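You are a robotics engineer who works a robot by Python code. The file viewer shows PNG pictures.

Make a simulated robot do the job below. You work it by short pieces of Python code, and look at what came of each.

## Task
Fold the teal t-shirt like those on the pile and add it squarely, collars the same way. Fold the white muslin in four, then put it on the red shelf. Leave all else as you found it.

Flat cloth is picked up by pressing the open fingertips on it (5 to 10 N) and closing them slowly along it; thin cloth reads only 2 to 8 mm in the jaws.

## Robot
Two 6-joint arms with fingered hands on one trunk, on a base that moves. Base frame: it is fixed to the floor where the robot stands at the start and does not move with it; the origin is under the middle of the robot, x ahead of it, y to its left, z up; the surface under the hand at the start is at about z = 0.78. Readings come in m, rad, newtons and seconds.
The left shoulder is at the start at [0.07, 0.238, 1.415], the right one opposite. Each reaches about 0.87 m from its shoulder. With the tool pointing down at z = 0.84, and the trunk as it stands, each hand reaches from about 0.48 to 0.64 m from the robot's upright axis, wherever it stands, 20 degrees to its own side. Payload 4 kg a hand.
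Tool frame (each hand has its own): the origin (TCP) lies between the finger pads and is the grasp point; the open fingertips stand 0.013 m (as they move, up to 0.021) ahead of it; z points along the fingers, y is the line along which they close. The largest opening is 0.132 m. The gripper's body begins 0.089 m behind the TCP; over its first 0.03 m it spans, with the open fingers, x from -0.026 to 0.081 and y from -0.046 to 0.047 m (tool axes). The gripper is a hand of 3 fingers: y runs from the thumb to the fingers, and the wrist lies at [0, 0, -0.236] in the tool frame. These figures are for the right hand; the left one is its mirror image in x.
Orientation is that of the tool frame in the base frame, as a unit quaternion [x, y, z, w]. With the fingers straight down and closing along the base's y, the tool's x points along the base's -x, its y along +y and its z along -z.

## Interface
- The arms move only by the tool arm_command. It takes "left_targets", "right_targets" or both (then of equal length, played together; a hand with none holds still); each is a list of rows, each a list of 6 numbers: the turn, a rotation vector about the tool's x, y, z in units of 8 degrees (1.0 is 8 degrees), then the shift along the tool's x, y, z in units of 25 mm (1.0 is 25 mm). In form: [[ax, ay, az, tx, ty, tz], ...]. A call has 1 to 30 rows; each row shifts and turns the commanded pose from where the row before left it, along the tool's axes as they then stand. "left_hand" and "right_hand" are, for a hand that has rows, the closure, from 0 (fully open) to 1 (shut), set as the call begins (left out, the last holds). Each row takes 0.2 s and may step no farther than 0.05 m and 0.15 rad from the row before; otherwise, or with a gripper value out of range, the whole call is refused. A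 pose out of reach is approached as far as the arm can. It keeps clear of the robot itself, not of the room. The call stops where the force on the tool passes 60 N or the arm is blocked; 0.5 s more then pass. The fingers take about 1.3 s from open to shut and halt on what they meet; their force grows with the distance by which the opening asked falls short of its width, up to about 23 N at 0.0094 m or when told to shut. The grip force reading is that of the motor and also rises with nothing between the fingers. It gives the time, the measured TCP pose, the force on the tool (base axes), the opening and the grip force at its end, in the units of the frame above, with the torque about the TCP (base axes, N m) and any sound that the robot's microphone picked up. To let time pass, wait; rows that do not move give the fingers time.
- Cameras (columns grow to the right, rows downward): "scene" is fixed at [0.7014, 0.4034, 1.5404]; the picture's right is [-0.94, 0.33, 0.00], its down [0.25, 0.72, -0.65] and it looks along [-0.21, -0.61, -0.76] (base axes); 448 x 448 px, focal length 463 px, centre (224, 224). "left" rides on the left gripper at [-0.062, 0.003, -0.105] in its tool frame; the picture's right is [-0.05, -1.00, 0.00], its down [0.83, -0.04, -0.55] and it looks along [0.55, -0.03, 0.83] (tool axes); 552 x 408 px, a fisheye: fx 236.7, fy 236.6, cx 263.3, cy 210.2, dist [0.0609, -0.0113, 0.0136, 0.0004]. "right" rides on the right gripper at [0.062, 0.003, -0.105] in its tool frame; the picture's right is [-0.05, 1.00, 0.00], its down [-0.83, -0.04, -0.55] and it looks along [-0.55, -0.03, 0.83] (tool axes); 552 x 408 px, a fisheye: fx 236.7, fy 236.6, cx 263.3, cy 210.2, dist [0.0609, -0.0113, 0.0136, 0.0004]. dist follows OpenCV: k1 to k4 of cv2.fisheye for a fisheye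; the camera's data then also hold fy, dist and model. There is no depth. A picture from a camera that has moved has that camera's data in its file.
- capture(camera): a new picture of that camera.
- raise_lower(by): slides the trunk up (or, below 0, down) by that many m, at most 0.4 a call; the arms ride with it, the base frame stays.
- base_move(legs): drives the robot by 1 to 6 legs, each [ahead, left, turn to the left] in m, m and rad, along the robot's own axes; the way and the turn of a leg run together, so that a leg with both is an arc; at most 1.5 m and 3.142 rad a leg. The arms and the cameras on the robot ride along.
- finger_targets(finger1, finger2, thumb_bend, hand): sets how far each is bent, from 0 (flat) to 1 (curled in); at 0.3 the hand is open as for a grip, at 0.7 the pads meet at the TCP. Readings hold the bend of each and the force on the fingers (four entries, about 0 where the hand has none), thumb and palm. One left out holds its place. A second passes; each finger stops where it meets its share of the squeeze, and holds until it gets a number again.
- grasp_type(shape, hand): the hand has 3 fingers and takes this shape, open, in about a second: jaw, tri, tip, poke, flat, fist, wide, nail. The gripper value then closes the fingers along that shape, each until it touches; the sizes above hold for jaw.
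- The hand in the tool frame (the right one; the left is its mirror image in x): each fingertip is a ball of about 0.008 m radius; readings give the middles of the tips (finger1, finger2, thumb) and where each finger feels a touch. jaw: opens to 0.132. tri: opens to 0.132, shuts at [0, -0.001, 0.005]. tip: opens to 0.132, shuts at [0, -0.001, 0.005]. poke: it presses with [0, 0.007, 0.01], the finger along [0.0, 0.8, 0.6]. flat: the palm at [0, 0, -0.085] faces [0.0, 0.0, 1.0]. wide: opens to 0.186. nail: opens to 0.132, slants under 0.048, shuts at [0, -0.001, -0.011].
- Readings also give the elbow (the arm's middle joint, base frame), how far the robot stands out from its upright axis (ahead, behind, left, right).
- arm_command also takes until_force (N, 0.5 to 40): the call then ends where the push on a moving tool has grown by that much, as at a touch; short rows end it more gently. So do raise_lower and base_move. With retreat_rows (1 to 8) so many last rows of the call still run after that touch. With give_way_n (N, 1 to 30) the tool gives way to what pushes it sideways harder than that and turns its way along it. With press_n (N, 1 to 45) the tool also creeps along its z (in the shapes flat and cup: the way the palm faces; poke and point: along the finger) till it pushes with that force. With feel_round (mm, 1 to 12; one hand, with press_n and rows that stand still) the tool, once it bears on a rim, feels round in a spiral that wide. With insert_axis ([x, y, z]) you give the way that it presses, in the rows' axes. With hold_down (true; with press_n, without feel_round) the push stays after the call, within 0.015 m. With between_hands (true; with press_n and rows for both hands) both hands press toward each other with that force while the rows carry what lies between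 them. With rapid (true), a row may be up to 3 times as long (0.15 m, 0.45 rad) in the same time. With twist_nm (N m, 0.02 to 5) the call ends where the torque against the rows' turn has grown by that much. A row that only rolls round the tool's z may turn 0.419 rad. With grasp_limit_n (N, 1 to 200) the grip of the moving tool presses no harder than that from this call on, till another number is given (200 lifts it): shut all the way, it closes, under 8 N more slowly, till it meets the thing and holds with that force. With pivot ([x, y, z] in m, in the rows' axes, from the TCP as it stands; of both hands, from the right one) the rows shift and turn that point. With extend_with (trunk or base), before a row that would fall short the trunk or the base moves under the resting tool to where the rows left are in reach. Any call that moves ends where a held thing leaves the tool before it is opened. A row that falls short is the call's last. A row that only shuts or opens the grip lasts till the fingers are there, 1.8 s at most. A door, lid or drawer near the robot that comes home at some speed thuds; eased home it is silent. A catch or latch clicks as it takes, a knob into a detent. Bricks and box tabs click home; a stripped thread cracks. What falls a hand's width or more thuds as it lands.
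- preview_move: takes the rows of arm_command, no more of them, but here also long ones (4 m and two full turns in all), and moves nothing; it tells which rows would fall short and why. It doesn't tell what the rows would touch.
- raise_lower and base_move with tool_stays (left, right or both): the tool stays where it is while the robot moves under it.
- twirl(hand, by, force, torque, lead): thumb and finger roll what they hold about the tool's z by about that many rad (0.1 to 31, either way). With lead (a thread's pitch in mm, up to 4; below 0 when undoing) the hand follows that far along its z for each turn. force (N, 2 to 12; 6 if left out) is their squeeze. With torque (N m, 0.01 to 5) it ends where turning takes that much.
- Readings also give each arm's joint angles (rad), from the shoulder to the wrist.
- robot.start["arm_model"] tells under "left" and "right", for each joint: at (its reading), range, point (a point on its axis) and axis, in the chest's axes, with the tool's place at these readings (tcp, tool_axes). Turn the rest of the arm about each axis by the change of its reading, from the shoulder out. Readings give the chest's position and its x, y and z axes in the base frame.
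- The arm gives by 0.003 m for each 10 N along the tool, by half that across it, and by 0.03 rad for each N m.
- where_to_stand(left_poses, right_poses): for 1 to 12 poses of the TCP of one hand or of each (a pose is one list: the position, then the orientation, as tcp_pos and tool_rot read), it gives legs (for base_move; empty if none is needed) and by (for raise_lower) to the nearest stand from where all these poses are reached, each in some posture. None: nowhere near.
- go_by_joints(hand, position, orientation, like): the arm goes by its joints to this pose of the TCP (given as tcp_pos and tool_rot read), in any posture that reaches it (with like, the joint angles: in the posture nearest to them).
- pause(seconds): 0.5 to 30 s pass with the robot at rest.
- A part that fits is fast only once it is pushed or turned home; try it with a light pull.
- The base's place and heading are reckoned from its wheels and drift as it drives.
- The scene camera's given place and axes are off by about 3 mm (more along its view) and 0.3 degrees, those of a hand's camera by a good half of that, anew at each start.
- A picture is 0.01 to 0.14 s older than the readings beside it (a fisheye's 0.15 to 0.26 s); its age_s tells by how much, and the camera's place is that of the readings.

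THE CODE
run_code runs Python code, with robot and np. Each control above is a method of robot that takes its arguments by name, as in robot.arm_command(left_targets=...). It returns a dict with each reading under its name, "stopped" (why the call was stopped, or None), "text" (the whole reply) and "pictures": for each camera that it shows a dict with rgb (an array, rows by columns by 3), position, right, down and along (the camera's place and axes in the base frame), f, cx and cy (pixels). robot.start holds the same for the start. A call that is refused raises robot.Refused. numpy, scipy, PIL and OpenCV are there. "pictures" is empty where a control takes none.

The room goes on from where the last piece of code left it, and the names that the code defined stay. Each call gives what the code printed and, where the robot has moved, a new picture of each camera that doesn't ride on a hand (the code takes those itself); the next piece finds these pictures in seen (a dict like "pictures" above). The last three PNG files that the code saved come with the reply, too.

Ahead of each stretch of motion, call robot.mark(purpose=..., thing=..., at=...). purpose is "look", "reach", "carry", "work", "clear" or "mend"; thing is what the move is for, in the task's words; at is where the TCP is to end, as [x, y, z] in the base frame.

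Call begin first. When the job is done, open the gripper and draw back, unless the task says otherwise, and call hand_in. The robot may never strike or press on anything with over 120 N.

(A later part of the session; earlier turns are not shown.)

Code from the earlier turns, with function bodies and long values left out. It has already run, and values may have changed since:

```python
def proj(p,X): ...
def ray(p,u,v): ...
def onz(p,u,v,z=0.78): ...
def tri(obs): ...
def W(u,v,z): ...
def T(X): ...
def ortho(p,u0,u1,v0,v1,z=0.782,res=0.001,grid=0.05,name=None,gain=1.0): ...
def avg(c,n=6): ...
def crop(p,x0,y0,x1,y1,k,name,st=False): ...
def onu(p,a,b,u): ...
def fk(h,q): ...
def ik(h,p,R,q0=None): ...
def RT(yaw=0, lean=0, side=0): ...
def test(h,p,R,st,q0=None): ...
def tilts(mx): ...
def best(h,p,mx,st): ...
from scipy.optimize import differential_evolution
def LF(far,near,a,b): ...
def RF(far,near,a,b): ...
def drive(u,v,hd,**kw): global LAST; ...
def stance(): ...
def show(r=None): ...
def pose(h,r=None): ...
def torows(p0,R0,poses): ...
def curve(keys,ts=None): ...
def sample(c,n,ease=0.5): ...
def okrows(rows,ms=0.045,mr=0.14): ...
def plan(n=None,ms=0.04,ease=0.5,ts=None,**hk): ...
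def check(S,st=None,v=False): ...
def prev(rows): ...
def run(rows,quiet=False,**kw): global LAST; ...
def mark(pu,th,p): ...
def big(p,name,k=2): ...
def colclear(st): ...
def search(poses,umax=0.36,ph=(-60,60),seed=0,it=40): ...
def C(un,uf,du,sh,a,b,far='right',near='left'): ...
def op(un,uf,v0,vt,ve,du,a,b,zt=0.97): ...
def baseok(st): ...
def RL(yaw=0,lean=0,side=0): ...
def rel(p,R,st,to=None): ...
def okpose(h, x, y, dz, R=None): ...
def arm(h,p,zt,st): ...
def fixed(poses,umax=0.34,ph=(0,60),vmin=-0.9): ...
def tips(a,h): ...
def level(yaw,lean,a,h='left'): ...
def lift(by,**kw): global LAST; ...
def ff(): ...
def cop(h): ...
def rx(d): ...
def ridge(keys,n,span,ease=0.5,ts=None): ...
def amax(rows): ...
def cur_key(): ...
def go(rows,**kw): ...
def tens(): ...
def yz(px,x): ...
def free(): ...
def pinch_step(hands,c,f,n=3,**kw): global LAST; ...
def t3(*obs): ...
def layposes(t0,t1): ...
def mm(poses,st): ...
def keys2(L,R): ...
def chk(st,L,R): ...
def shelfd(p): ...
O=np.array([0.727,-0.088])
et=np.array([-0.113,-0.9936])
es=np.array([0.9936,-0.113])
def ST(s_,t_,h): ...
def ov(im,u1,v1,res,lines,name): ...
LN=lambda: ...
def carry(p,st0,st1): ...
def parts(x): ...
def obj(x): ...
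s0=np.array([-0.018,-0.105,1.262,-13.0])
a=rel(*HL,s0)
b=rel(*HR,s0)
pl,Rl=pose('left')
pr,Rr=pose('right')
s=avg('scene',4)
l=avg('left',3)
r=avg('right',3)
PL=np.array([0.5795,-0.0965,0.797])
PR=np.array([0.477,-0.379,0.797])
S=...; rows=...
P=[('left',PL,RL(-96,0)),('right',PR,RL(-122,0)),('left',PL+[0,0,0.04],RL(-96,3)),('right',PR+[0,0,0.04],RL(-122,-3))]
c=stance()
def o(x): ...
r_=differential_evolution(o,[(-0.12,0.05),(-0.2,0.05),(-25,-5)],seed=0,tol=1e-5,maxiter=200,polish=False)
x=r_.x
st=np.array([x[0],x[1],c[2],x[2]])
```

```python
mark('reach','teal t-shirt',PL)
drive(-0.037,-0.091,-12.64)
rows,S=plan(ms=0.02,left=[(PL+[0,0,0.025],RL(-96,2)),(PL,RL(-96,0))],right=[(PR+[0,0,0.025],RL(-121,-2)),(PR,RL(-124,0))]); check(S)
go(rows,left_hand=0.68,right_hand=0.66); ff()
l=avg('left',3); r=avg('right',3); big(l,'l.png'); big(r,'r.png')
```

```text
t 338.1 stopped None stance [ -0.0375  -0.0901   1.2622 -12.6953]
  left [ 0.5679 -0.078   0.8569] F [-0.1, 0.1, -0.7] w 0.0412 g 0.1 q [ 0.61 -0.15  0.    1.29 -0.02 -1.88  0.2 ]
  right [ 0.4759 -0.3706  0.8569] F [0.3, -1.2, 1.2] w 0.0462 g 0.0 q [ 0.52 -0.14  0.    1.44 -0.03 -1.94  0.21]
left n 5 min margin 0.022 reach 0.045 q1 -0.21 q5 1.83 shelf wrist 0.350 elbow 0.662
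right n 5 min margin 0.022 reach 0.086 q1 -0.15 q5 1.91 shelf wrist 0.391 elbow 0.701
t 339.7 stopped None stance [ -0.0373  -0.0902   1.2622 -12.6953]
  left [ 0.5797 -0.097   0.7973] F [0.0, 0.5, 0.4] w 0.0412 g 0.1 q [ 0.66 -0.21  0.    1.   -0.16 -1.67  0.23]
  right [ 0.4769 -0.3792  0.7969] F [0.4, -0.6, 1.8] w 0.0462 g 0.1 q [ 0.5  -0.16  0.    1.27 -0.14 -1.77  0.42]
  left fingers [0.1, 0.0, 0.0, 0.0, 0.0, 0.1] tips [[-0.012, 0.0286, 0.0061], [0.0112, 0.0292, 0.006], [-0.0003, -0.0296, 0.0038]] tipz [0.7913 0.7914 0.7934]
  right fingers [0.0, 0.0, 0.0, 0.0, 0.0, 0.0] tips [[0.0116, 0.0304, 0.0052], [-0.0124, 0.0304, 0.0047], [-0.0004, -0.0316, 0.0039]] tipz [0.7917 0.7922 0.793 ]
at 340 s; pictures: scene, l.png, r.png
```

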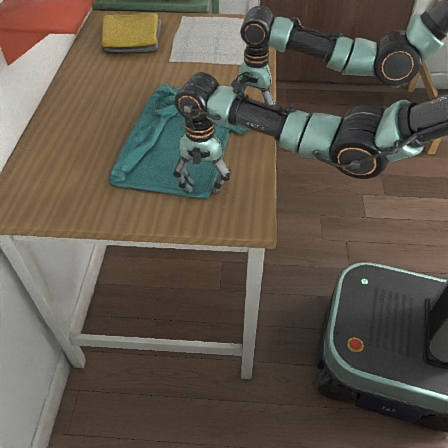

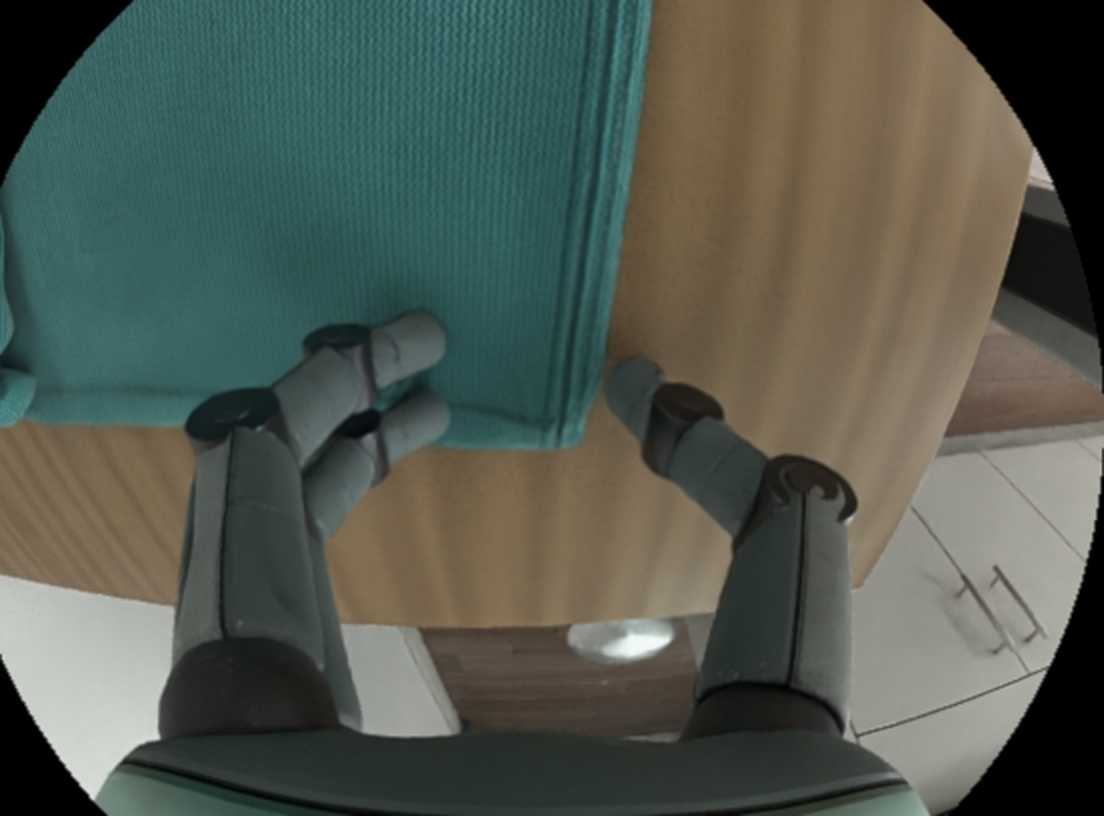

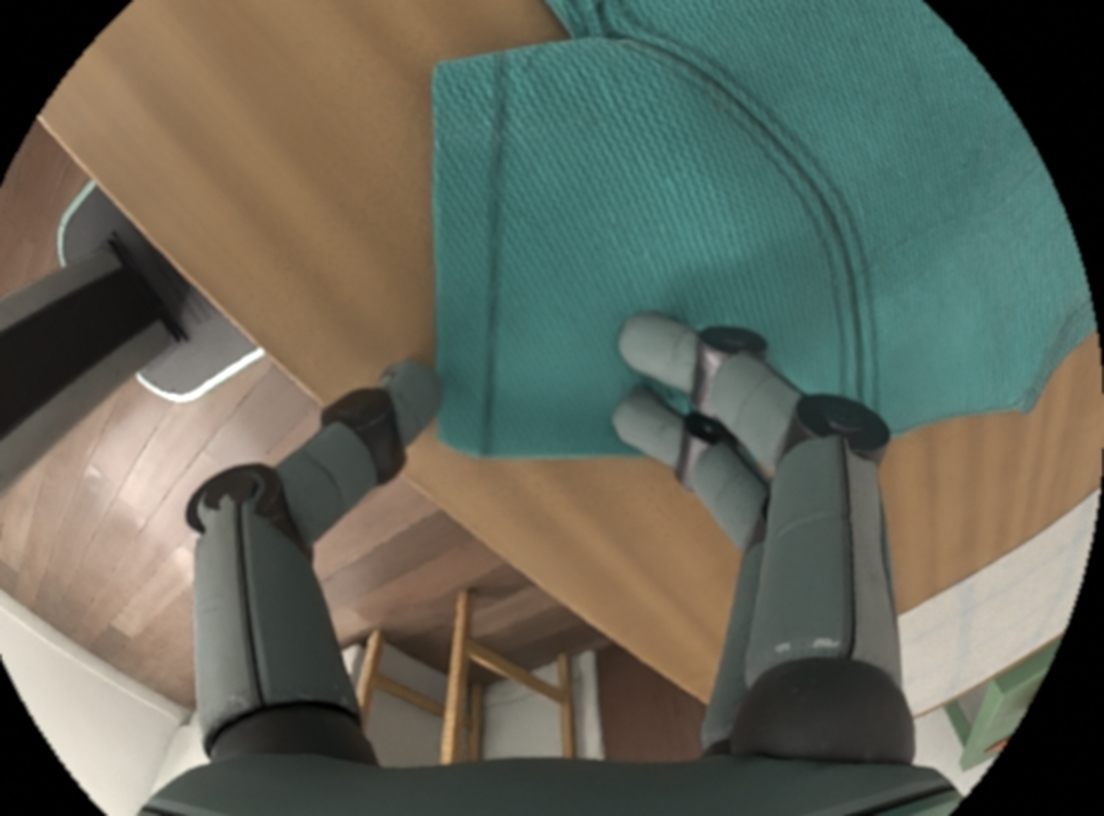

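```python
mark('work','teal t-shirt',PL)
rows,S=plan(n=2,left=[(PL-[0,0,0.001],RL(-96,0,4))],right=[(PR-[0,0,0.001],RL(-124,0,3.5))]); go(rows); ff()
pinch_step(['left','right'],{'left':0.68,'right':0.66},4.5,n=3)
pinch_step(['left','right'],{'left':0.8,'right':0.8},4.5,n=4)
l=avg('left',1); r=avg('right',1); big(l,'l.png'); big(r,'r.png')
```

```text
t 340.6 stopped None stance [ -0.0374  -0.0902   1.2623 -12.6953]
  left [ 0.5793 -0.096   0.7969] F [-0.4, 1.0, 2.7] w 0.0418 g 0.0 q [ 0.6  -0.22  0.    1.1  -0.19 -1.64  0.21]
  right [ 0.477  -0.3794  0.7962] F [0.4, -0.8, 1.6] w 0.0462 g 0.1 q [ 0.46 -0.18  0.    1.33 -0.2  -1.74  0.41]
  left fingers [0.0, 0.0, 0.1, 0.1, 3.2, 0.0] tips [[-0.0111, 0.0276, 0.0055], [0.0112, 0.0292, 0.006], [-0.0003, -0.0296, 0.0038]] tipz [0.7933 0.7928 0.7912]
  right fingers [0.0, 0.0, 0.1, 0.1, 0.0, 0.0] tips [[0.0116, 0.0304, 0.0052], [-0.0124, 0.0304, 0.0047], [-0.0004, -0.0316, 0.0039]] tipz [0.7927 0.7934 0.7904]
t 341.5 stopped None stance [ -0.0373  -0.0902   1.2623 -12.6953]
  left [ 0.5793 -0.0961  0.7968] F [0.1, 1.1, 3.5] w 0.0415 g 0.2 q [ 0.6  -0.22  0.    1.09 -0.19 -1.64  0.21]
  right [ 0.4767 -0.3786  0.7958] F [-0.1, -0.4, 5.7] w 0.0462 g 0.0 q [ 0.46 -0.18  0.    1.32 -0.2  -1.74  0.42]
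  left fingers [0.0, 0.0, 0.0, 0.1, 3.7, 0.1] tips [[-0.0125, 0.0288, 0.0065], [0.0112, 0.0292, 0.006], [-0.0003, -0.0296, 0.0038]] tipz [0.7922 0.7927 0.7911]
  right fingers [0.0, 0.0, 0.1, 0.0, 4.3, 0.0] tips [[0.0116, 0.0304, 0.0052], [-0.0124, 0.0304, 0.0047], [-0.0004, -0.0316, 0.0039]] tipz [0.7923 0.7929 0.7901]
t 344.1 stopped None stance [ -0.0374  -0.0902   1.2622 -12.6953]
  left [ 0.58   -0.0964  0.7949] F [0.4, 0.5, 4.3] w 0.0164 g 0.4 q [ 0.6  -0.22  0.    1.09 -0.19 -1.63  0.22]
  right [ 0.4777 -0.3794  0.7952] F [0.0, -0.8, 5.1] w 0.017 g 0.3 q [ 0.46 -0.18  0.    1.32 -0.2  -1.73  0.42]
  left fingers [0.0, 0.0, 0.0, 0.1, 1.9, 0.1] tips [[-0.0117, 0.0123, 0.0049], [0.0119, 0.014, 0.0053], [-0.0001, -0.0151, 0.0028]] tipz [0.7909 0.7906 0.791 ]
  right fingers [0.1, 0.0, 0.0, 0.0, 0.0, 0.1] tips [[0.0126, 0.0161, 0.005], [-0.0114, 0.0147, 0.0043], [-0.0001, -0.0151, 0.0032]] tipz [0.7911 0.7918 0.7911]
at 344 s; pictures: scene, l.png, r.png
```

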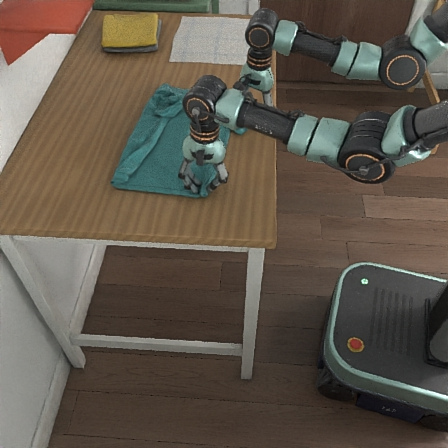

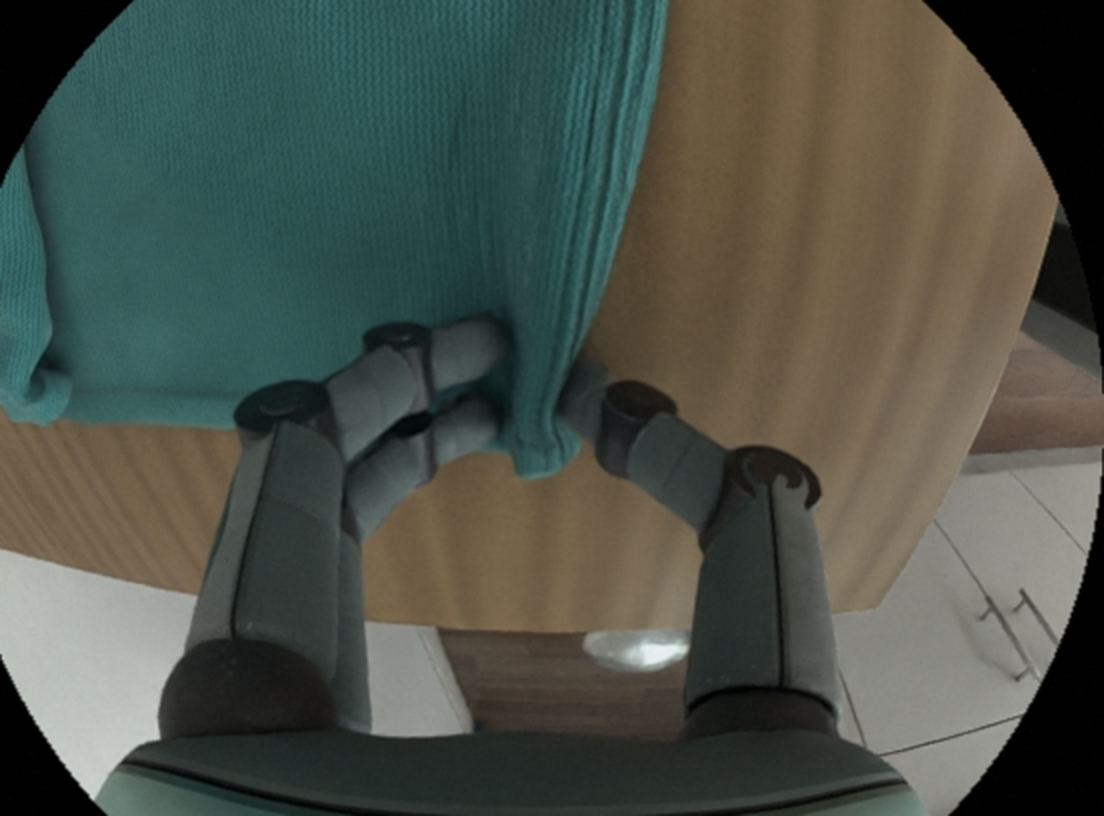

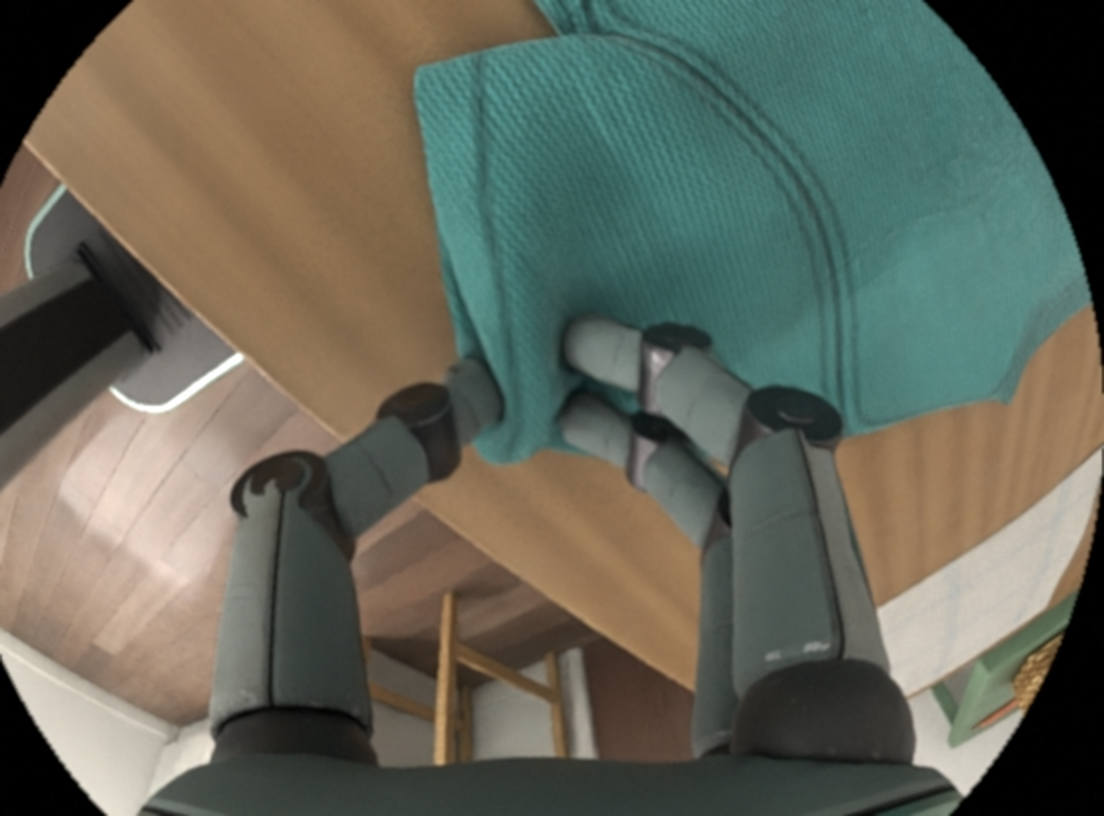

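```python
LAST=robot.arm_command(left_targets=[[0]*6]*4,right_targets=[[0]*6]*4,left_hand=1.0,right_hand=1.0); show(); ff()
l=avg('left',2); r=avg('right',2); big(l,'l.png'); big(r,'r.png')
s=avg('scene',4); ov(ortho(s,0.40,0.92,-0.62,0.0,z=0.786,res=0.0007,gain=1.4),0.92,0,0.0007,LN(),'os.png')
```

```text
t 345.6 stopped None stance [ -0.0373  -0.0902   1.2623 -12.6953]
  left [ 0.5796 -0.0966  0.7941] F [0.7, -0.2, 3.4] w 0.0077 g 13.5 q [ 0.6  -0.22  0.    1.09 -0.19 -1.63  0.22]
  right [ 0.477  -0.3793  0.7945] F [0.4, -1.1, 2.7] w 0.0059 g 13.6 q [ 0.46 -0.18  0.    1.32 -0.2  -1.73  0.42]
  left fingers [0.0, 0.0, 0.1, 0.0, 0.0, 0.0] tips [[-0.0119, 0.007, 0.0035], [0.0115, 0.0077, 0.003], [0.0002, -0.0082, 0.0023]] tipz [0.7911 0.7916 0.7912]
  right fingers [0.1, 0.0, 0.0, 0.0, 0.0, 0.1] tips [[0.0114, 0.0086, 0.0047], [-0.0122, 0.0067, 0.0043], [-0.0003, -0.0074, 0.0008]] tipz [0.7903 0.7907 0.7933]
at 346 s; pictures: scene, l.png, r.png, os.png
```

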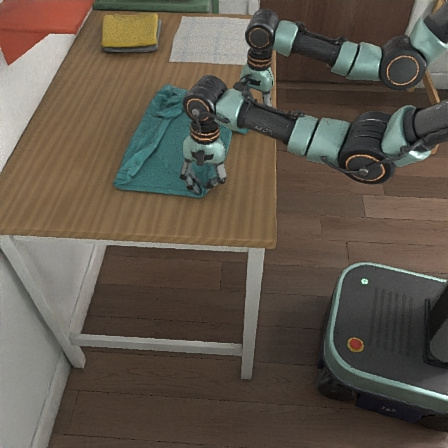

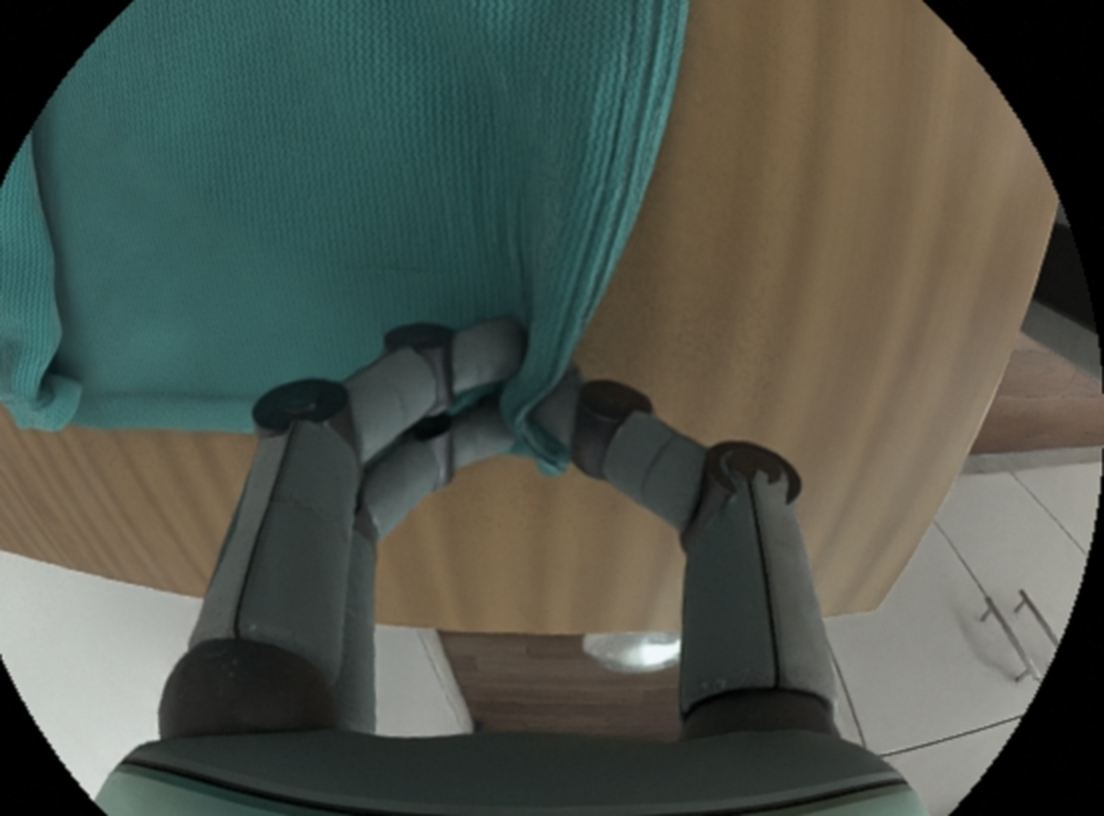

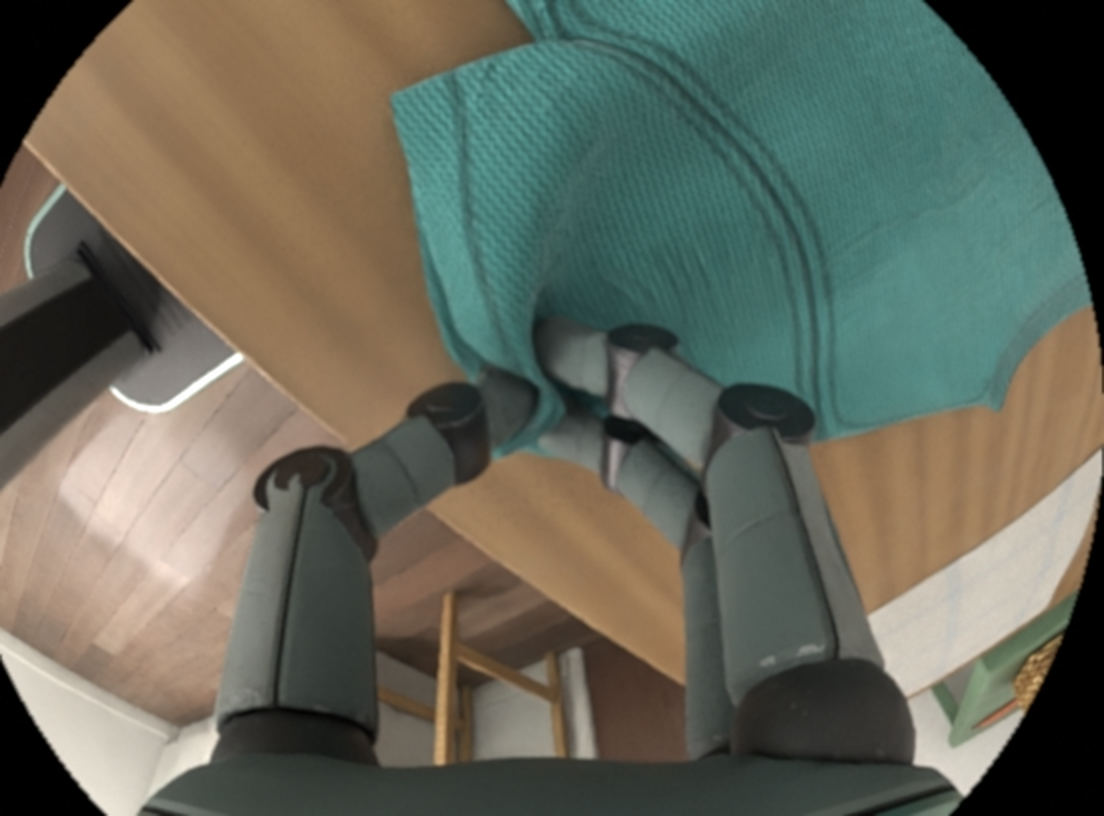

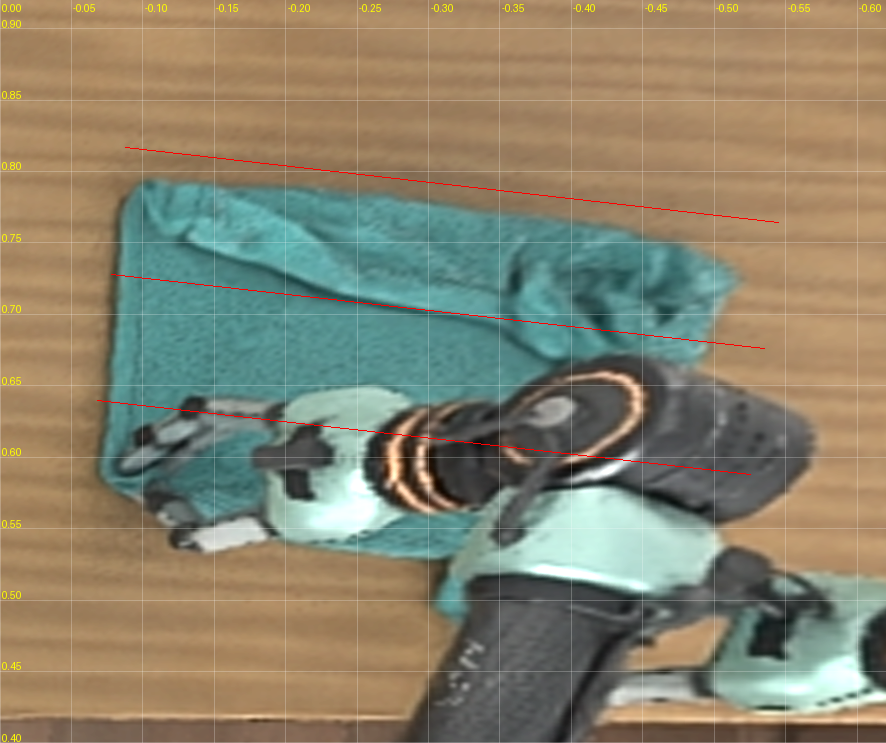

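```python
s0=stance()
eL=(np.array(ST(-0.074,0.026,0.022)),RL(-96,8,-15)); eR=(np.array(ST(-0.011,0.317,0.035)),RL(-80,-8,-5))
def parts(x):
    s1=np.array([x[0],x[1],s0[2],x[2]])
    a=np.array(ST(x[3],0.026,0.034)); b=np.array(ST(x[4],0.318,0.072))
    Ra,Rb_=RL(-96,6),RL(-112,-8)
    a1,Ra1=rel(a,Ra,s0,s1); b1,Rb1=rel(b,Rb_,s0,s1)
    sa,ta=(a1[:2]-O)@es,(a1[:2]-O)@et; sb,tb=(b1[:2]-O)@es,(b1[:2]-O)@et
    e=max(0,sa+0.082)+abs(ta-0.026)+abs(tb-0.318)+max(0,sb+0.05)
    ms=[arm(h,p,R[:,2],s0)['m'] for h,p,R in [('left',a,Ra),('right',b,Rb_)]]+[arm('left',eL[0],eL[1][:,2],s1)['m'],arm('right',eR[0],eR[1][:,2],s1)['m'],baseok(s1)+0.02]
    return ms,e,(sa,ta,sb,tb)
def obj(x):
    ms,e,_=parts(x); return -min(min(ms),0.025)+0.7*max(0,e-0.006)
for seed in (0,1):
    r_=differential_evolution(obj,[(-0.1,0.3),(-0.4,0.05),(-25,15),(-0.15,-0.125),(-0.20,-0.15)],seed=seed,maxiter=200,polish=False,tol=1e-4); x=r_.x; print(np.round(x,3),r_.fun)
    ms,e,q=parts(x); print(np.round(ms,3),e,np.round(q,3))
```

```text
[ 0.071 -0.202 -3.26  -0.15  -0.2  ] 0.010617602864451244
[0.031 0.03  0.012 0.012 0.088] 0.03770020918894958 [-0.049  0.026 -0.05   0.322]
[ 0.071 -0.202 -3.259 -0.15  -0.2  ] 0.010617020993175678
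[0.031 0.03  0.012 0.012 0.088] 0.03770042729590388 [-0.049  0.026 -0.05   0.322]
at 346 s; pictures: none, as the robot has not moved
```

```python
aL=(np.array(ST(-0.108,0.026,0.036)),RL(-96,8,-5))
def parts(x):
    s1=np.array([x[0],x[1],s0[2],x[2]])
    b=np.array(ST(x[3],0.318,0.075)); Rb_=RL(-112,-8)
    b1,Rb1=rel(b,Rb_,s0,s1)
    sb,tb=(b1[:2]-O)@es,(b1[:2]-O)@et
    e=abs(tb-0.318)+max(0,sb+0.04)
    ms=[arm('left',aL[0],aL[1][:,2],s0)['m'],arm('left',aL[0],aL[1][:,2],s1)['m'],arm('right',b,Rb_[:,2],s0)['m']]+[arm('left',eL[0],eL[1][:,2],s1)['m'],arm('right',eR[0],eR[1][:,2],s1)['m'],baseok(s1)+0.02]
    return ms,e,(sb,tb)
def obj(x):
    ms,e,_=parts(x); return -min(min(ms),0.025)+0.7*max(0,e-0.002)+0.0001*abs(x[2]-s0[3])
for seed in (0,1):
    r_=differential_evolution(obj,[(-0.1,0.3),(-0.4,0.05),(-25,15),(-0.20,-0.15)],seed=seed,maxiter=200,polish=False,tol=1e-4); x=r_.x; print(np.round(x,3),r_.fun)
    ms,e,q=parts(x); print(np.round(ms,3),e,np.round(q,3))
```

```text
[ 0.076 -0.161 -7.276 -0.18 ] 0.00011966251311742136
[0.    0.    0.04  0.024 0.    0.068] 0.0019998759162107582 [-0.04  0.32]
[ 0.076 -0.161 -7.276 -0.18 ] 0.000119663345929397
[0.    0.    0.04  0.024 0.    0.068] 0.0019999376456183438 [-0.04  0.32]
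at 346 s; pictures: none, as the robot has not moved
```

```python
for (tl,lr,tr,yr) in [(8,-8,-5,-80),(8,-14,0,-80),(8,-14,5,-85),(8,-10,8,-85)]:
    aL=(np.array(ST(-0.112,0.026,0.036)),RL(-96,8,tl)); eR=(np.array(ST(-0.011,0.317,0.035)),RL(yr,lr,tr))
    r_=differential_evolution(obj,[(-0.1,0.3),(-0.4,0.05),(-25,15),(-0.20,-0.15)],seed=0,maxiter=200,polish=False,tol=1e-4); x=r_.x
    ms,e,q=parts(x); print((tl,lr,tr,yr),np.round(x,3),np.round(ms,3),round(e,4),np.round(q,3))
    a_=arm('right',eR[0],eR[1][:,2],np.array([x[0],x[1],s0[2],x[2]])); print('   right in %.3f reach %.3f'%(a_['in'],a_['reach']))
```

```text
(8, -8, -5, -80) [ 0.067 -0.25   1.13  -0.2  ] [ 0.043 -0.003  0.028 -0.003  0.023  0.114] 0.0065 [-0.04   0.325]
   right in 0.116 reach 0.031
(8, -14, 0, -80) [ 0.067 -0.249  0.966 -0.2  ] [ 0.043 -0.002  0.028 -0.002  0.038  0.114] 0.0078 [-0.04   0.326]
   right in 0.121 reach 0.046
(8, -14, 5, -85) [ 0.067 -0.249  0.998 -0.2  ] [ 0.043 -0.002  0.028 -0.002  0.061  0.114] 0.0076 [-0.04   0.326]
   right in 0.097 reach 0.069
(8, -10, 8, -85) [ 0.067 -0.25   1.079 -0.2  ] [ 0.043 -0.002  0.028 -0.002  0.071  0.114] 0.0069 [-0.04   0.325]
   right in 0.071 reach 0.082
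at 346 s; pictures: none, as the robot has not moved
```

```python
aL=(np.array(ST(-0.112,0.026,0.036)),RL(-96,9,4)); eR=(np.array(ST(-0.011,0.317,0.035)),RL(-82,-10,0))
from scipy.optimize import fsolve
for hd in (-9,-7,-5,-3,-1):
    for sb in (-0.04,-0.03):
        f=lambda z:np.array(parts([z[0],z[1],hd,-0.175])[2])-[sb,0.318]
        z=fsolve(f,[0.07,-0.2]); ms,e,q=parts([z[0],z[1],hd,-0.175]); print(hd,sb,np.round(z,3),np.round(ms,3))
```

```text
-9 -0.04 [ 0.079 -0.142] [ 0.039 -0.021  0.043  0.028  0.013  0.061]
-9 -0.03 [ 0.089 -0.143] [ 0.039 -0.024  0.043  0.029  0.022  0.051]
-7 -0.04 [ 0.07  -0.162] [ 0.039 -0.015  0.043  0.018  0.014  0.075]
-7 -0.03 [ 0.08  -0.163] [ 0.039 -0.018  0.043  0.027  0.024  0.065]
-5 -0.04 [ 0.062 -0.182] [ 0.039 -0.009  0.043  0.007  0.016  0.089]
-5 -0.03 [ 0.072 -0.183] [ 0.039 -0.012  0.043  0.016  0.025  0.079]
-3 -0.04 [ 0.055 -0.203] [ 0.039  0.     0.043 -0.003  0.017  0.104]
-3 -0.03 [ 0.065 -0.204] [ 0.039 -0.005  0.043  0.006  0.026  0.095]
-1 -0.04 [ 0.049 -0.224] [ 0.039  0.01   0.043 -0.014  0.018  0.12 ]
-1 -0.03 [ 0.059 -0.225] [ 0.039  0.005  0.043 -0.005  0.028  0.11 ]
at 346 s; pictures: none, as the robot has not moved
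```

```python
aL=(np.array(ST(-0.110,0.026,0.036)),RL(-96,13,-4))
f=lambda z:np.array(parts([z[0],z[1],-5,-0.175])[2])-[-0.03,0.318]
z=fsolve(f,[0.07,-0.2]); ms,e,q=parts([z[0],z[1],-5,-0.175]); print(np.round(z,3),np.round(ms,3))
s1=np.array([z[0],z[1],s0[2],-5.0])
pl,Rl=pose('left'); pr,Rr=pose('right')
rows,S=plan(n=8,ts=[0,0.5,1],left=[(ST(-0.135,0.026,0.028),RL(-96,6,0)),aL],right=[(ST(-0.203,0.317,0.045),RL(-119,-4,2)),(ST(-0.175,0.318,0.075),RL(-112,-8))]); check(S)
print([round(float(np.linalg.norm(a[0]-b[0])),3) for a,b in zip(S['left'],S['right'])])
mark('work','teal t-shirt',eR[0])
go(rows)
l=avg('left',1); r=avg('right',1); big(l,'l.png'); big(r,'r.png')
```

```text
[ 0.072 -0.183] [0.009 0.022 0.043 0.016 0.025 0.079]
left n 8 min margin 0.009 reach 0.017 q1 -0.21 q5 1.66 shelf wrist 0.337 elbow 0.630
right n 8 min margin 0.013 reach 0.078 q1 -0.16 q5 1.83 shelf wrist 0.364 elbow 0.669
[0.3, 0.3, 0.3, 0.299, 0.299, 0.3, 0.301, 0.302]
t 347.8 stopped None stance [ -0.0373  -0.0902   1.2622 -12.6953]
  left [ 0.6154 -0.1013  0.8185] F [0.5, 0.0, -0.2] w 0.005 g 13.9 q [ 0.87 -0.08  0.    0.71  0.18 -1.61  0.17]
  right [ 0.5175 -0.3837  0.8585] F [0.1, -0.7, 0.9] w 0.0034 g 14.6 q [ 0.65 -0.1   0.    1.23  0.06 -1.85  0.23]
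at 348 s; pictures: scene, l.png, r.png
```

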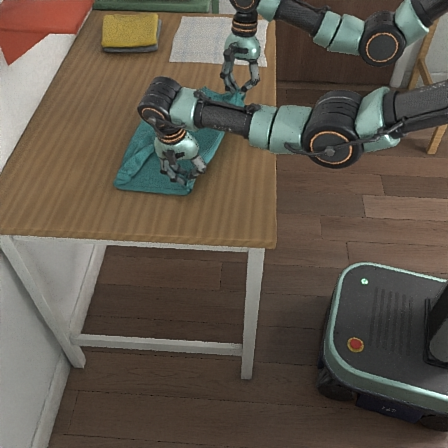

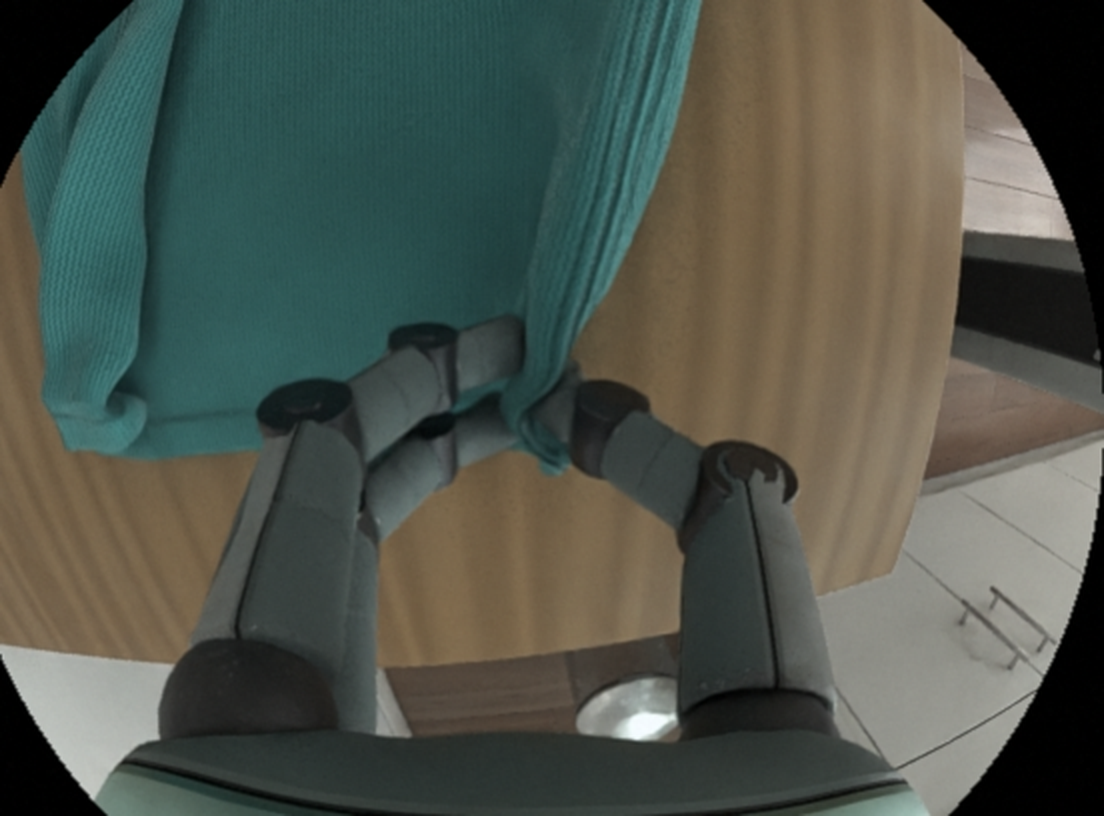

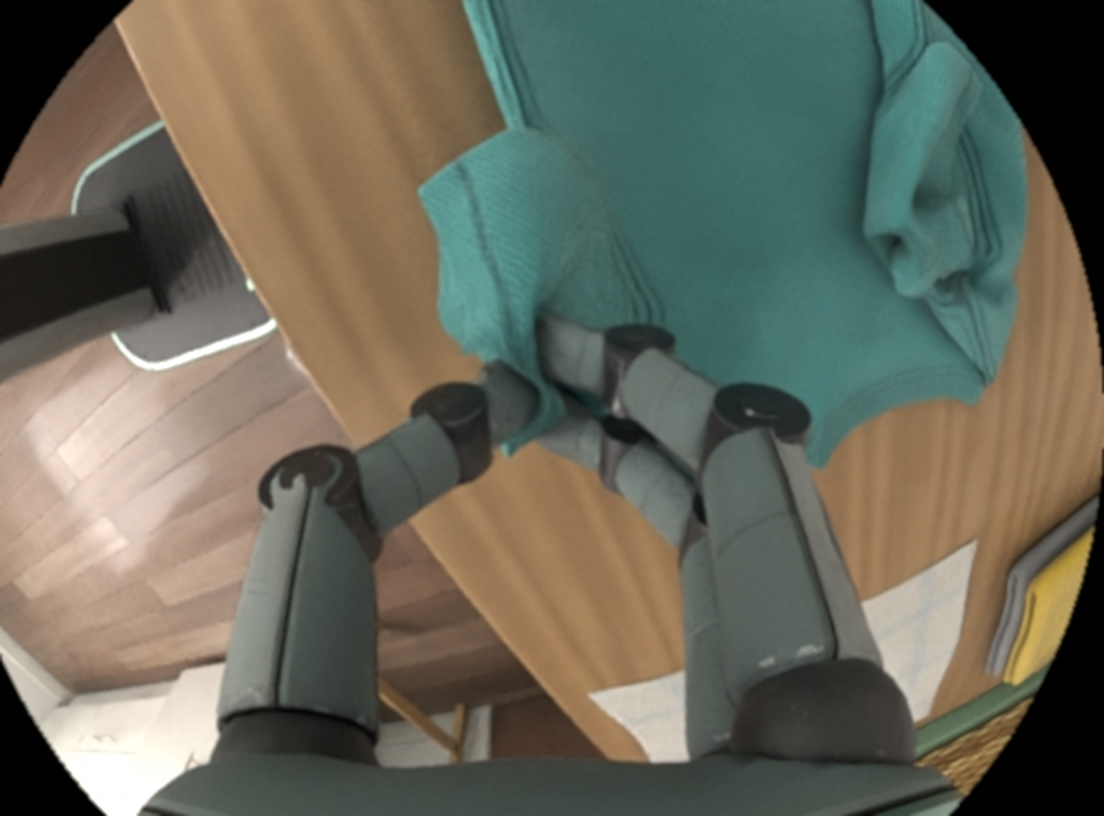

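```python
drive(s1[0],s1[1],s1[3],tool_stays='left')
def st_(p): return np.round([(p[:2]-O)@es,(p[:2]-O)@et,p[2]-0.784],3)
print(st_(pose('left')[0]),st_(pose('right')[0]))
l=avg('left',2); r=avg('right',2)
ov(ortho(l,0.52,0.85,-0.32,-0.02,z=0.788,res=0.0005,gain=1.4),0.85,-0.02,0.0005,[[ST(x,-0.01,0),ST(x,0.45,0)] for x in (-0.107,0.071)],'ol.png')
ov(ortho(r,0.48,0.82,-0.56,-0.22,z=0.788,res=0.0005,gain=1.3),0.82,-0.22,0.0005,[[ST(x,-0.01,0),ST(x,0.45,0)] for x in (-0.107,0.071)],'or.png')
```

```text
t 351.5 stopped None stance [ 0.0698 -0.1867  1.2622 -4.903 ]
  left [ 0.6139 -0.0966  0.8179] F [0.0, 0.1, -0.3] w 0.005 g 13.8 q [ 0.46 -0.13  0.    1.38  0.12 -1.92  0.07]
  right [ 0.6611 -0.3954  0.8583] F [0.2, -0.8, 1.1] w 0.0034 g 13.8 q [ 0.65 -0.1   0.    1.22  0.06 -1.84  0.23]
[-0.111  0.021  0.034] [-0.031  0.313  0.074]
at 352 s; pictures: scene, ol.png, or.png
```

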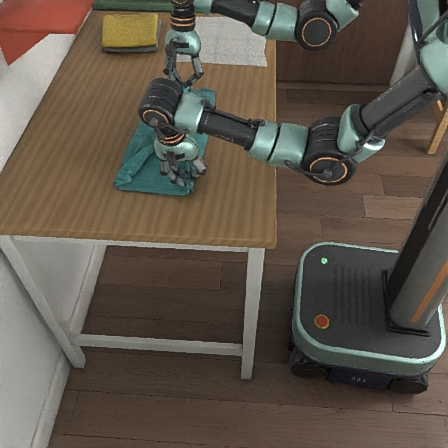

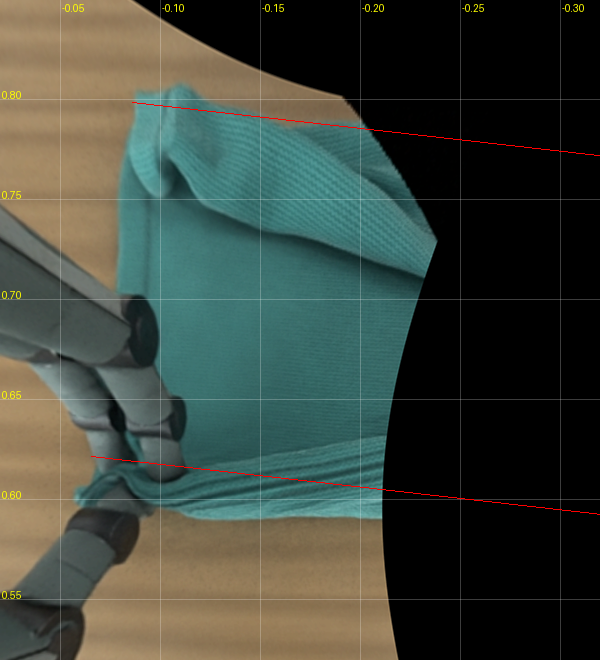

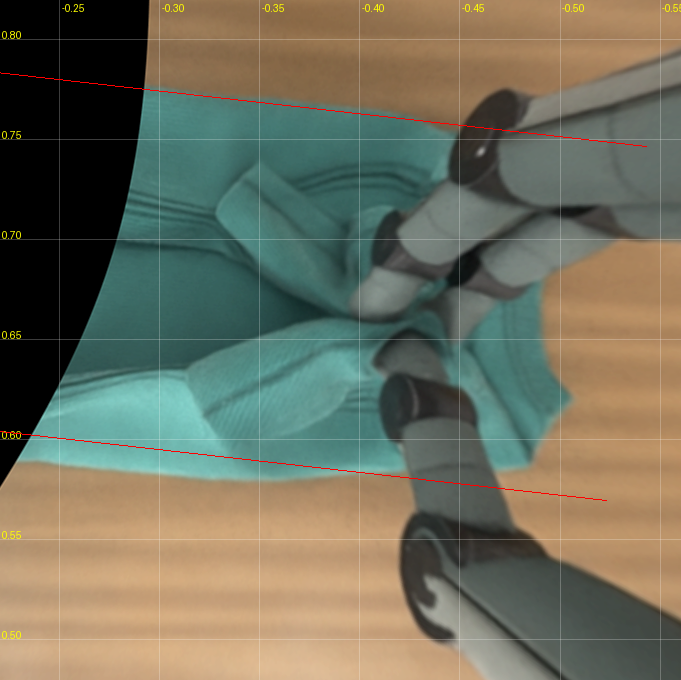

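```python
rows,S=plan(n=8,ts=[0,0.5,1],left=[(ST(-0.088,0.025,0.032),RL(-96,10,-10)),(ST(-0.069,0.026,0.021),RL(-96,8,-14))],right=[(ST(-0.008,0.316,0.060),RL(-92,-9,-1)),(ST(0.007,0.316,0.036),RL(-82,-10,0))]); check(S)
print([round(float(np.linalg.norm(a[0]-b[0])),3) for a,b in zip(S['left'],S['right'])])
go(rows); ff()
l=avg('left',2); r=avg('right',2)
L2=lambda:[[ST(x,-0.01,0),ST(x,0.45,0)] for x in (-0.107,0.071)]
ov(ortho(l,0.52,0.85,-0.32,-0.02,z=0.79,res=0.0005,gain=1.4),0.85,-0.02,0.0005,L2(),'ol.png')
ov(ortho(r,0.48,0.82,-0.56,-0.22,z=0.79,res=0.0005,gain=1.3),0.82,-0.22,0.0005,L2(),'or.png')
s=avg('scene',4); ov(ortho(s,0.50,0.88,-0.58,-0.02,z=0.788,res=0.0007,gain=1.4),0.88,-0.02,0.0007,L2(),'os.png')
```

```text
left n 8 min margin 0.013 reach 0.021 q1 -0.14 q5 1.90 shelf wrist 0.263 elbow 0.537
right n 8 min margin 0.007 reach 0.015 q1 -0.09 q5 1.81 shelf wrist 0.164 elbow 0.479
[0.305, 0.305, 0.304, 0.303, 0.302, 0.301, 0.301, 0.3]
t 354.4 stopped None stance [ 0.0697 -0.1866  1.2622 -4.903 ]
  left [ 0.6554 -0.1064  0.8047] F [0.2, 0.4, -0.4] w 0.005 g 14.2 q [ 0.79 -0.14  0.    0.79  0.06 -1.81  0.08]
  right [ 0.6982 -0.4028  0.8203] F [0.0, -0.2, 0.9] w 0.0034 g 14.1 q [ 0.87 -0.06  0.    0.73  0.13 -1.62 -0.17]
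  left fingers [0.0, 0.1, 0.0, 0.0, 0.1, 0.1] tips [[-0.0124, 0.0055, 0.0042], [0.0126, 0.0073, 0.005], [0.0002, -0.0082, 0.0023]] tipz [0.8011 0.7964 0.8044]
  right fingers [0.1, 0.0, 0.0, 0.1, 0.0, 0.0] tips [[0.0121, 0.0067, 0.0042], [-0.0122, 0.0067, 0.0043], [0.0003, -0.0067, 0.0025]] tipz [0.8183 0.8139 0.8179]
at 354 s; pictures: scene, ol.png, or.png, os.png
```

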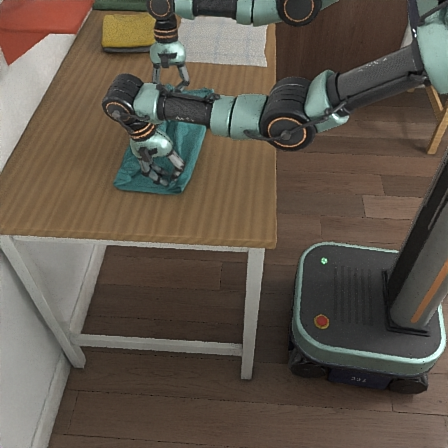

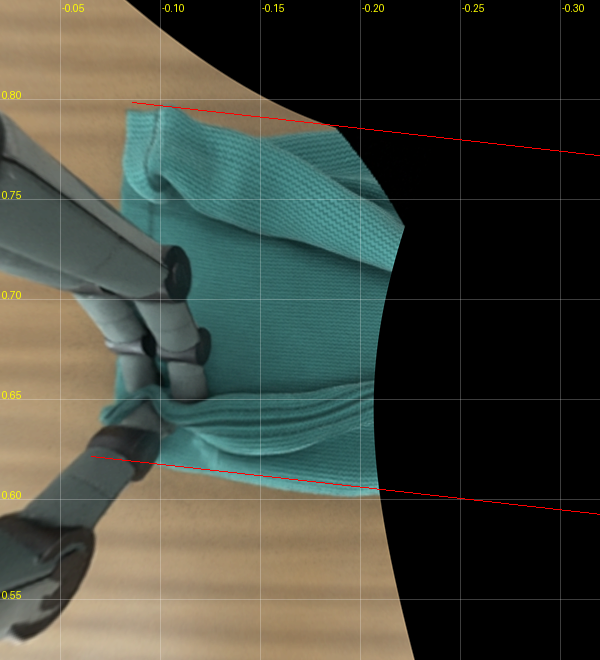

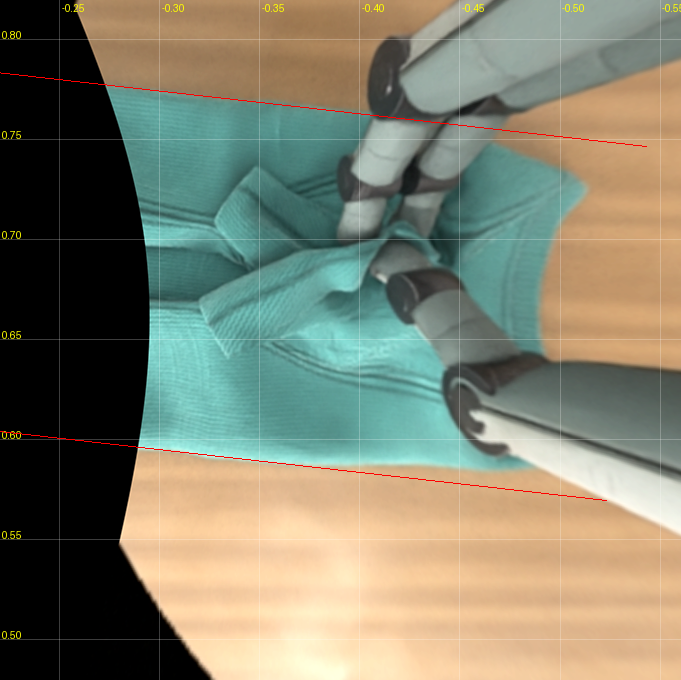

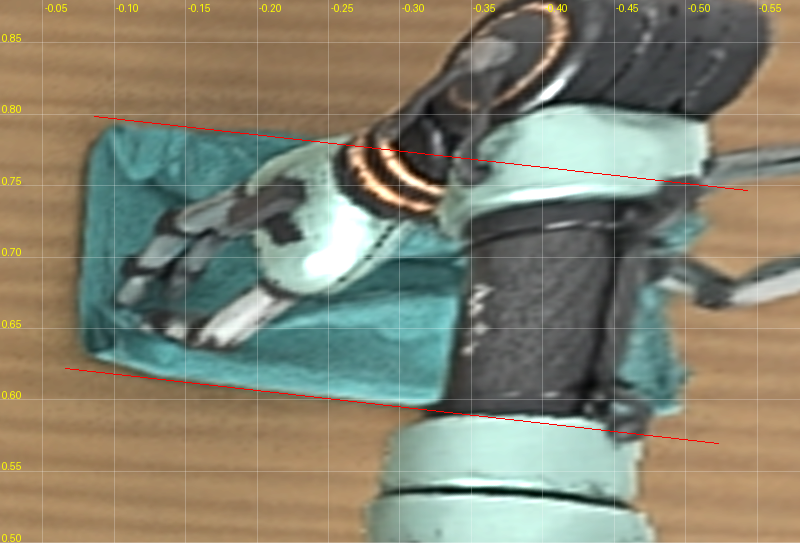

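```python
pl,Rl=pose('left'); pr,Rr=pose('right')
rows,S=plan(n=6,left=[(pl+[0.003,0,0.008],RL(-96,8,-8))],right=[(pr+[0.003,0,0.005],RL(-82,-10,2))]); check(S)
mark('clear','teal t-shirt',pl+[0,0,0.008])
go(rows,left_hand=0.64,right_hand=0.64); ff()
l=avg('left',2); r=avg('right',2); big(l,'l.png'); big(r,'r.png')
```

```text
left n 6 min margin 0.017 reach 0.025 q1 -0.15 q5 1.80 shelf wrist 0.266 elbow 0.540
right n 6 min margin 0.007 reach 0.015 q1 -0.06 q5 1.58 shelf wrist 0.165 elbow 0.480
t 356.2 stopped None stance [ 0.0697 -0.1866  1.2622 -4.903 ]
  left [ 0.6583 -0.1059  0.8131] F [-0.2, 0.5, -0.6] w 0.0474 g 0.0 q [ 0.69 -0.15  0.    1.    0.03 -1.83  0.08]
  right [ 0.7005 -0.4034  0.8249] F [0.2, -0.4, 1.0] w 0.0487 g 0.0 q [ 0.83 -0.05  0.    0.8   0.14 -1.63 -0.18]
  left fingers [0.0, 0.1, 0.0, 0.0, 0.0, 0.0] tips [[-0.0112, 0.0325, 0.0051], [0.0125, 0.0313, 0.0053], [-0.0005, -0.033, 0.004]] tipz [0.805  0.8018 0.8139]
  right fingers [0.0, 0.0, 0.1, 0.0, 0.0, 0.0] tips [[0.0116, 0.0316, 0.005], [-0.0122, 0.0322, 0.0056], [-0.0007, -0.0329, 0.0038]] tipz [0.823  0.8183 0.82  ]
at 356 s; pictures: scene, l.png, r.png
```

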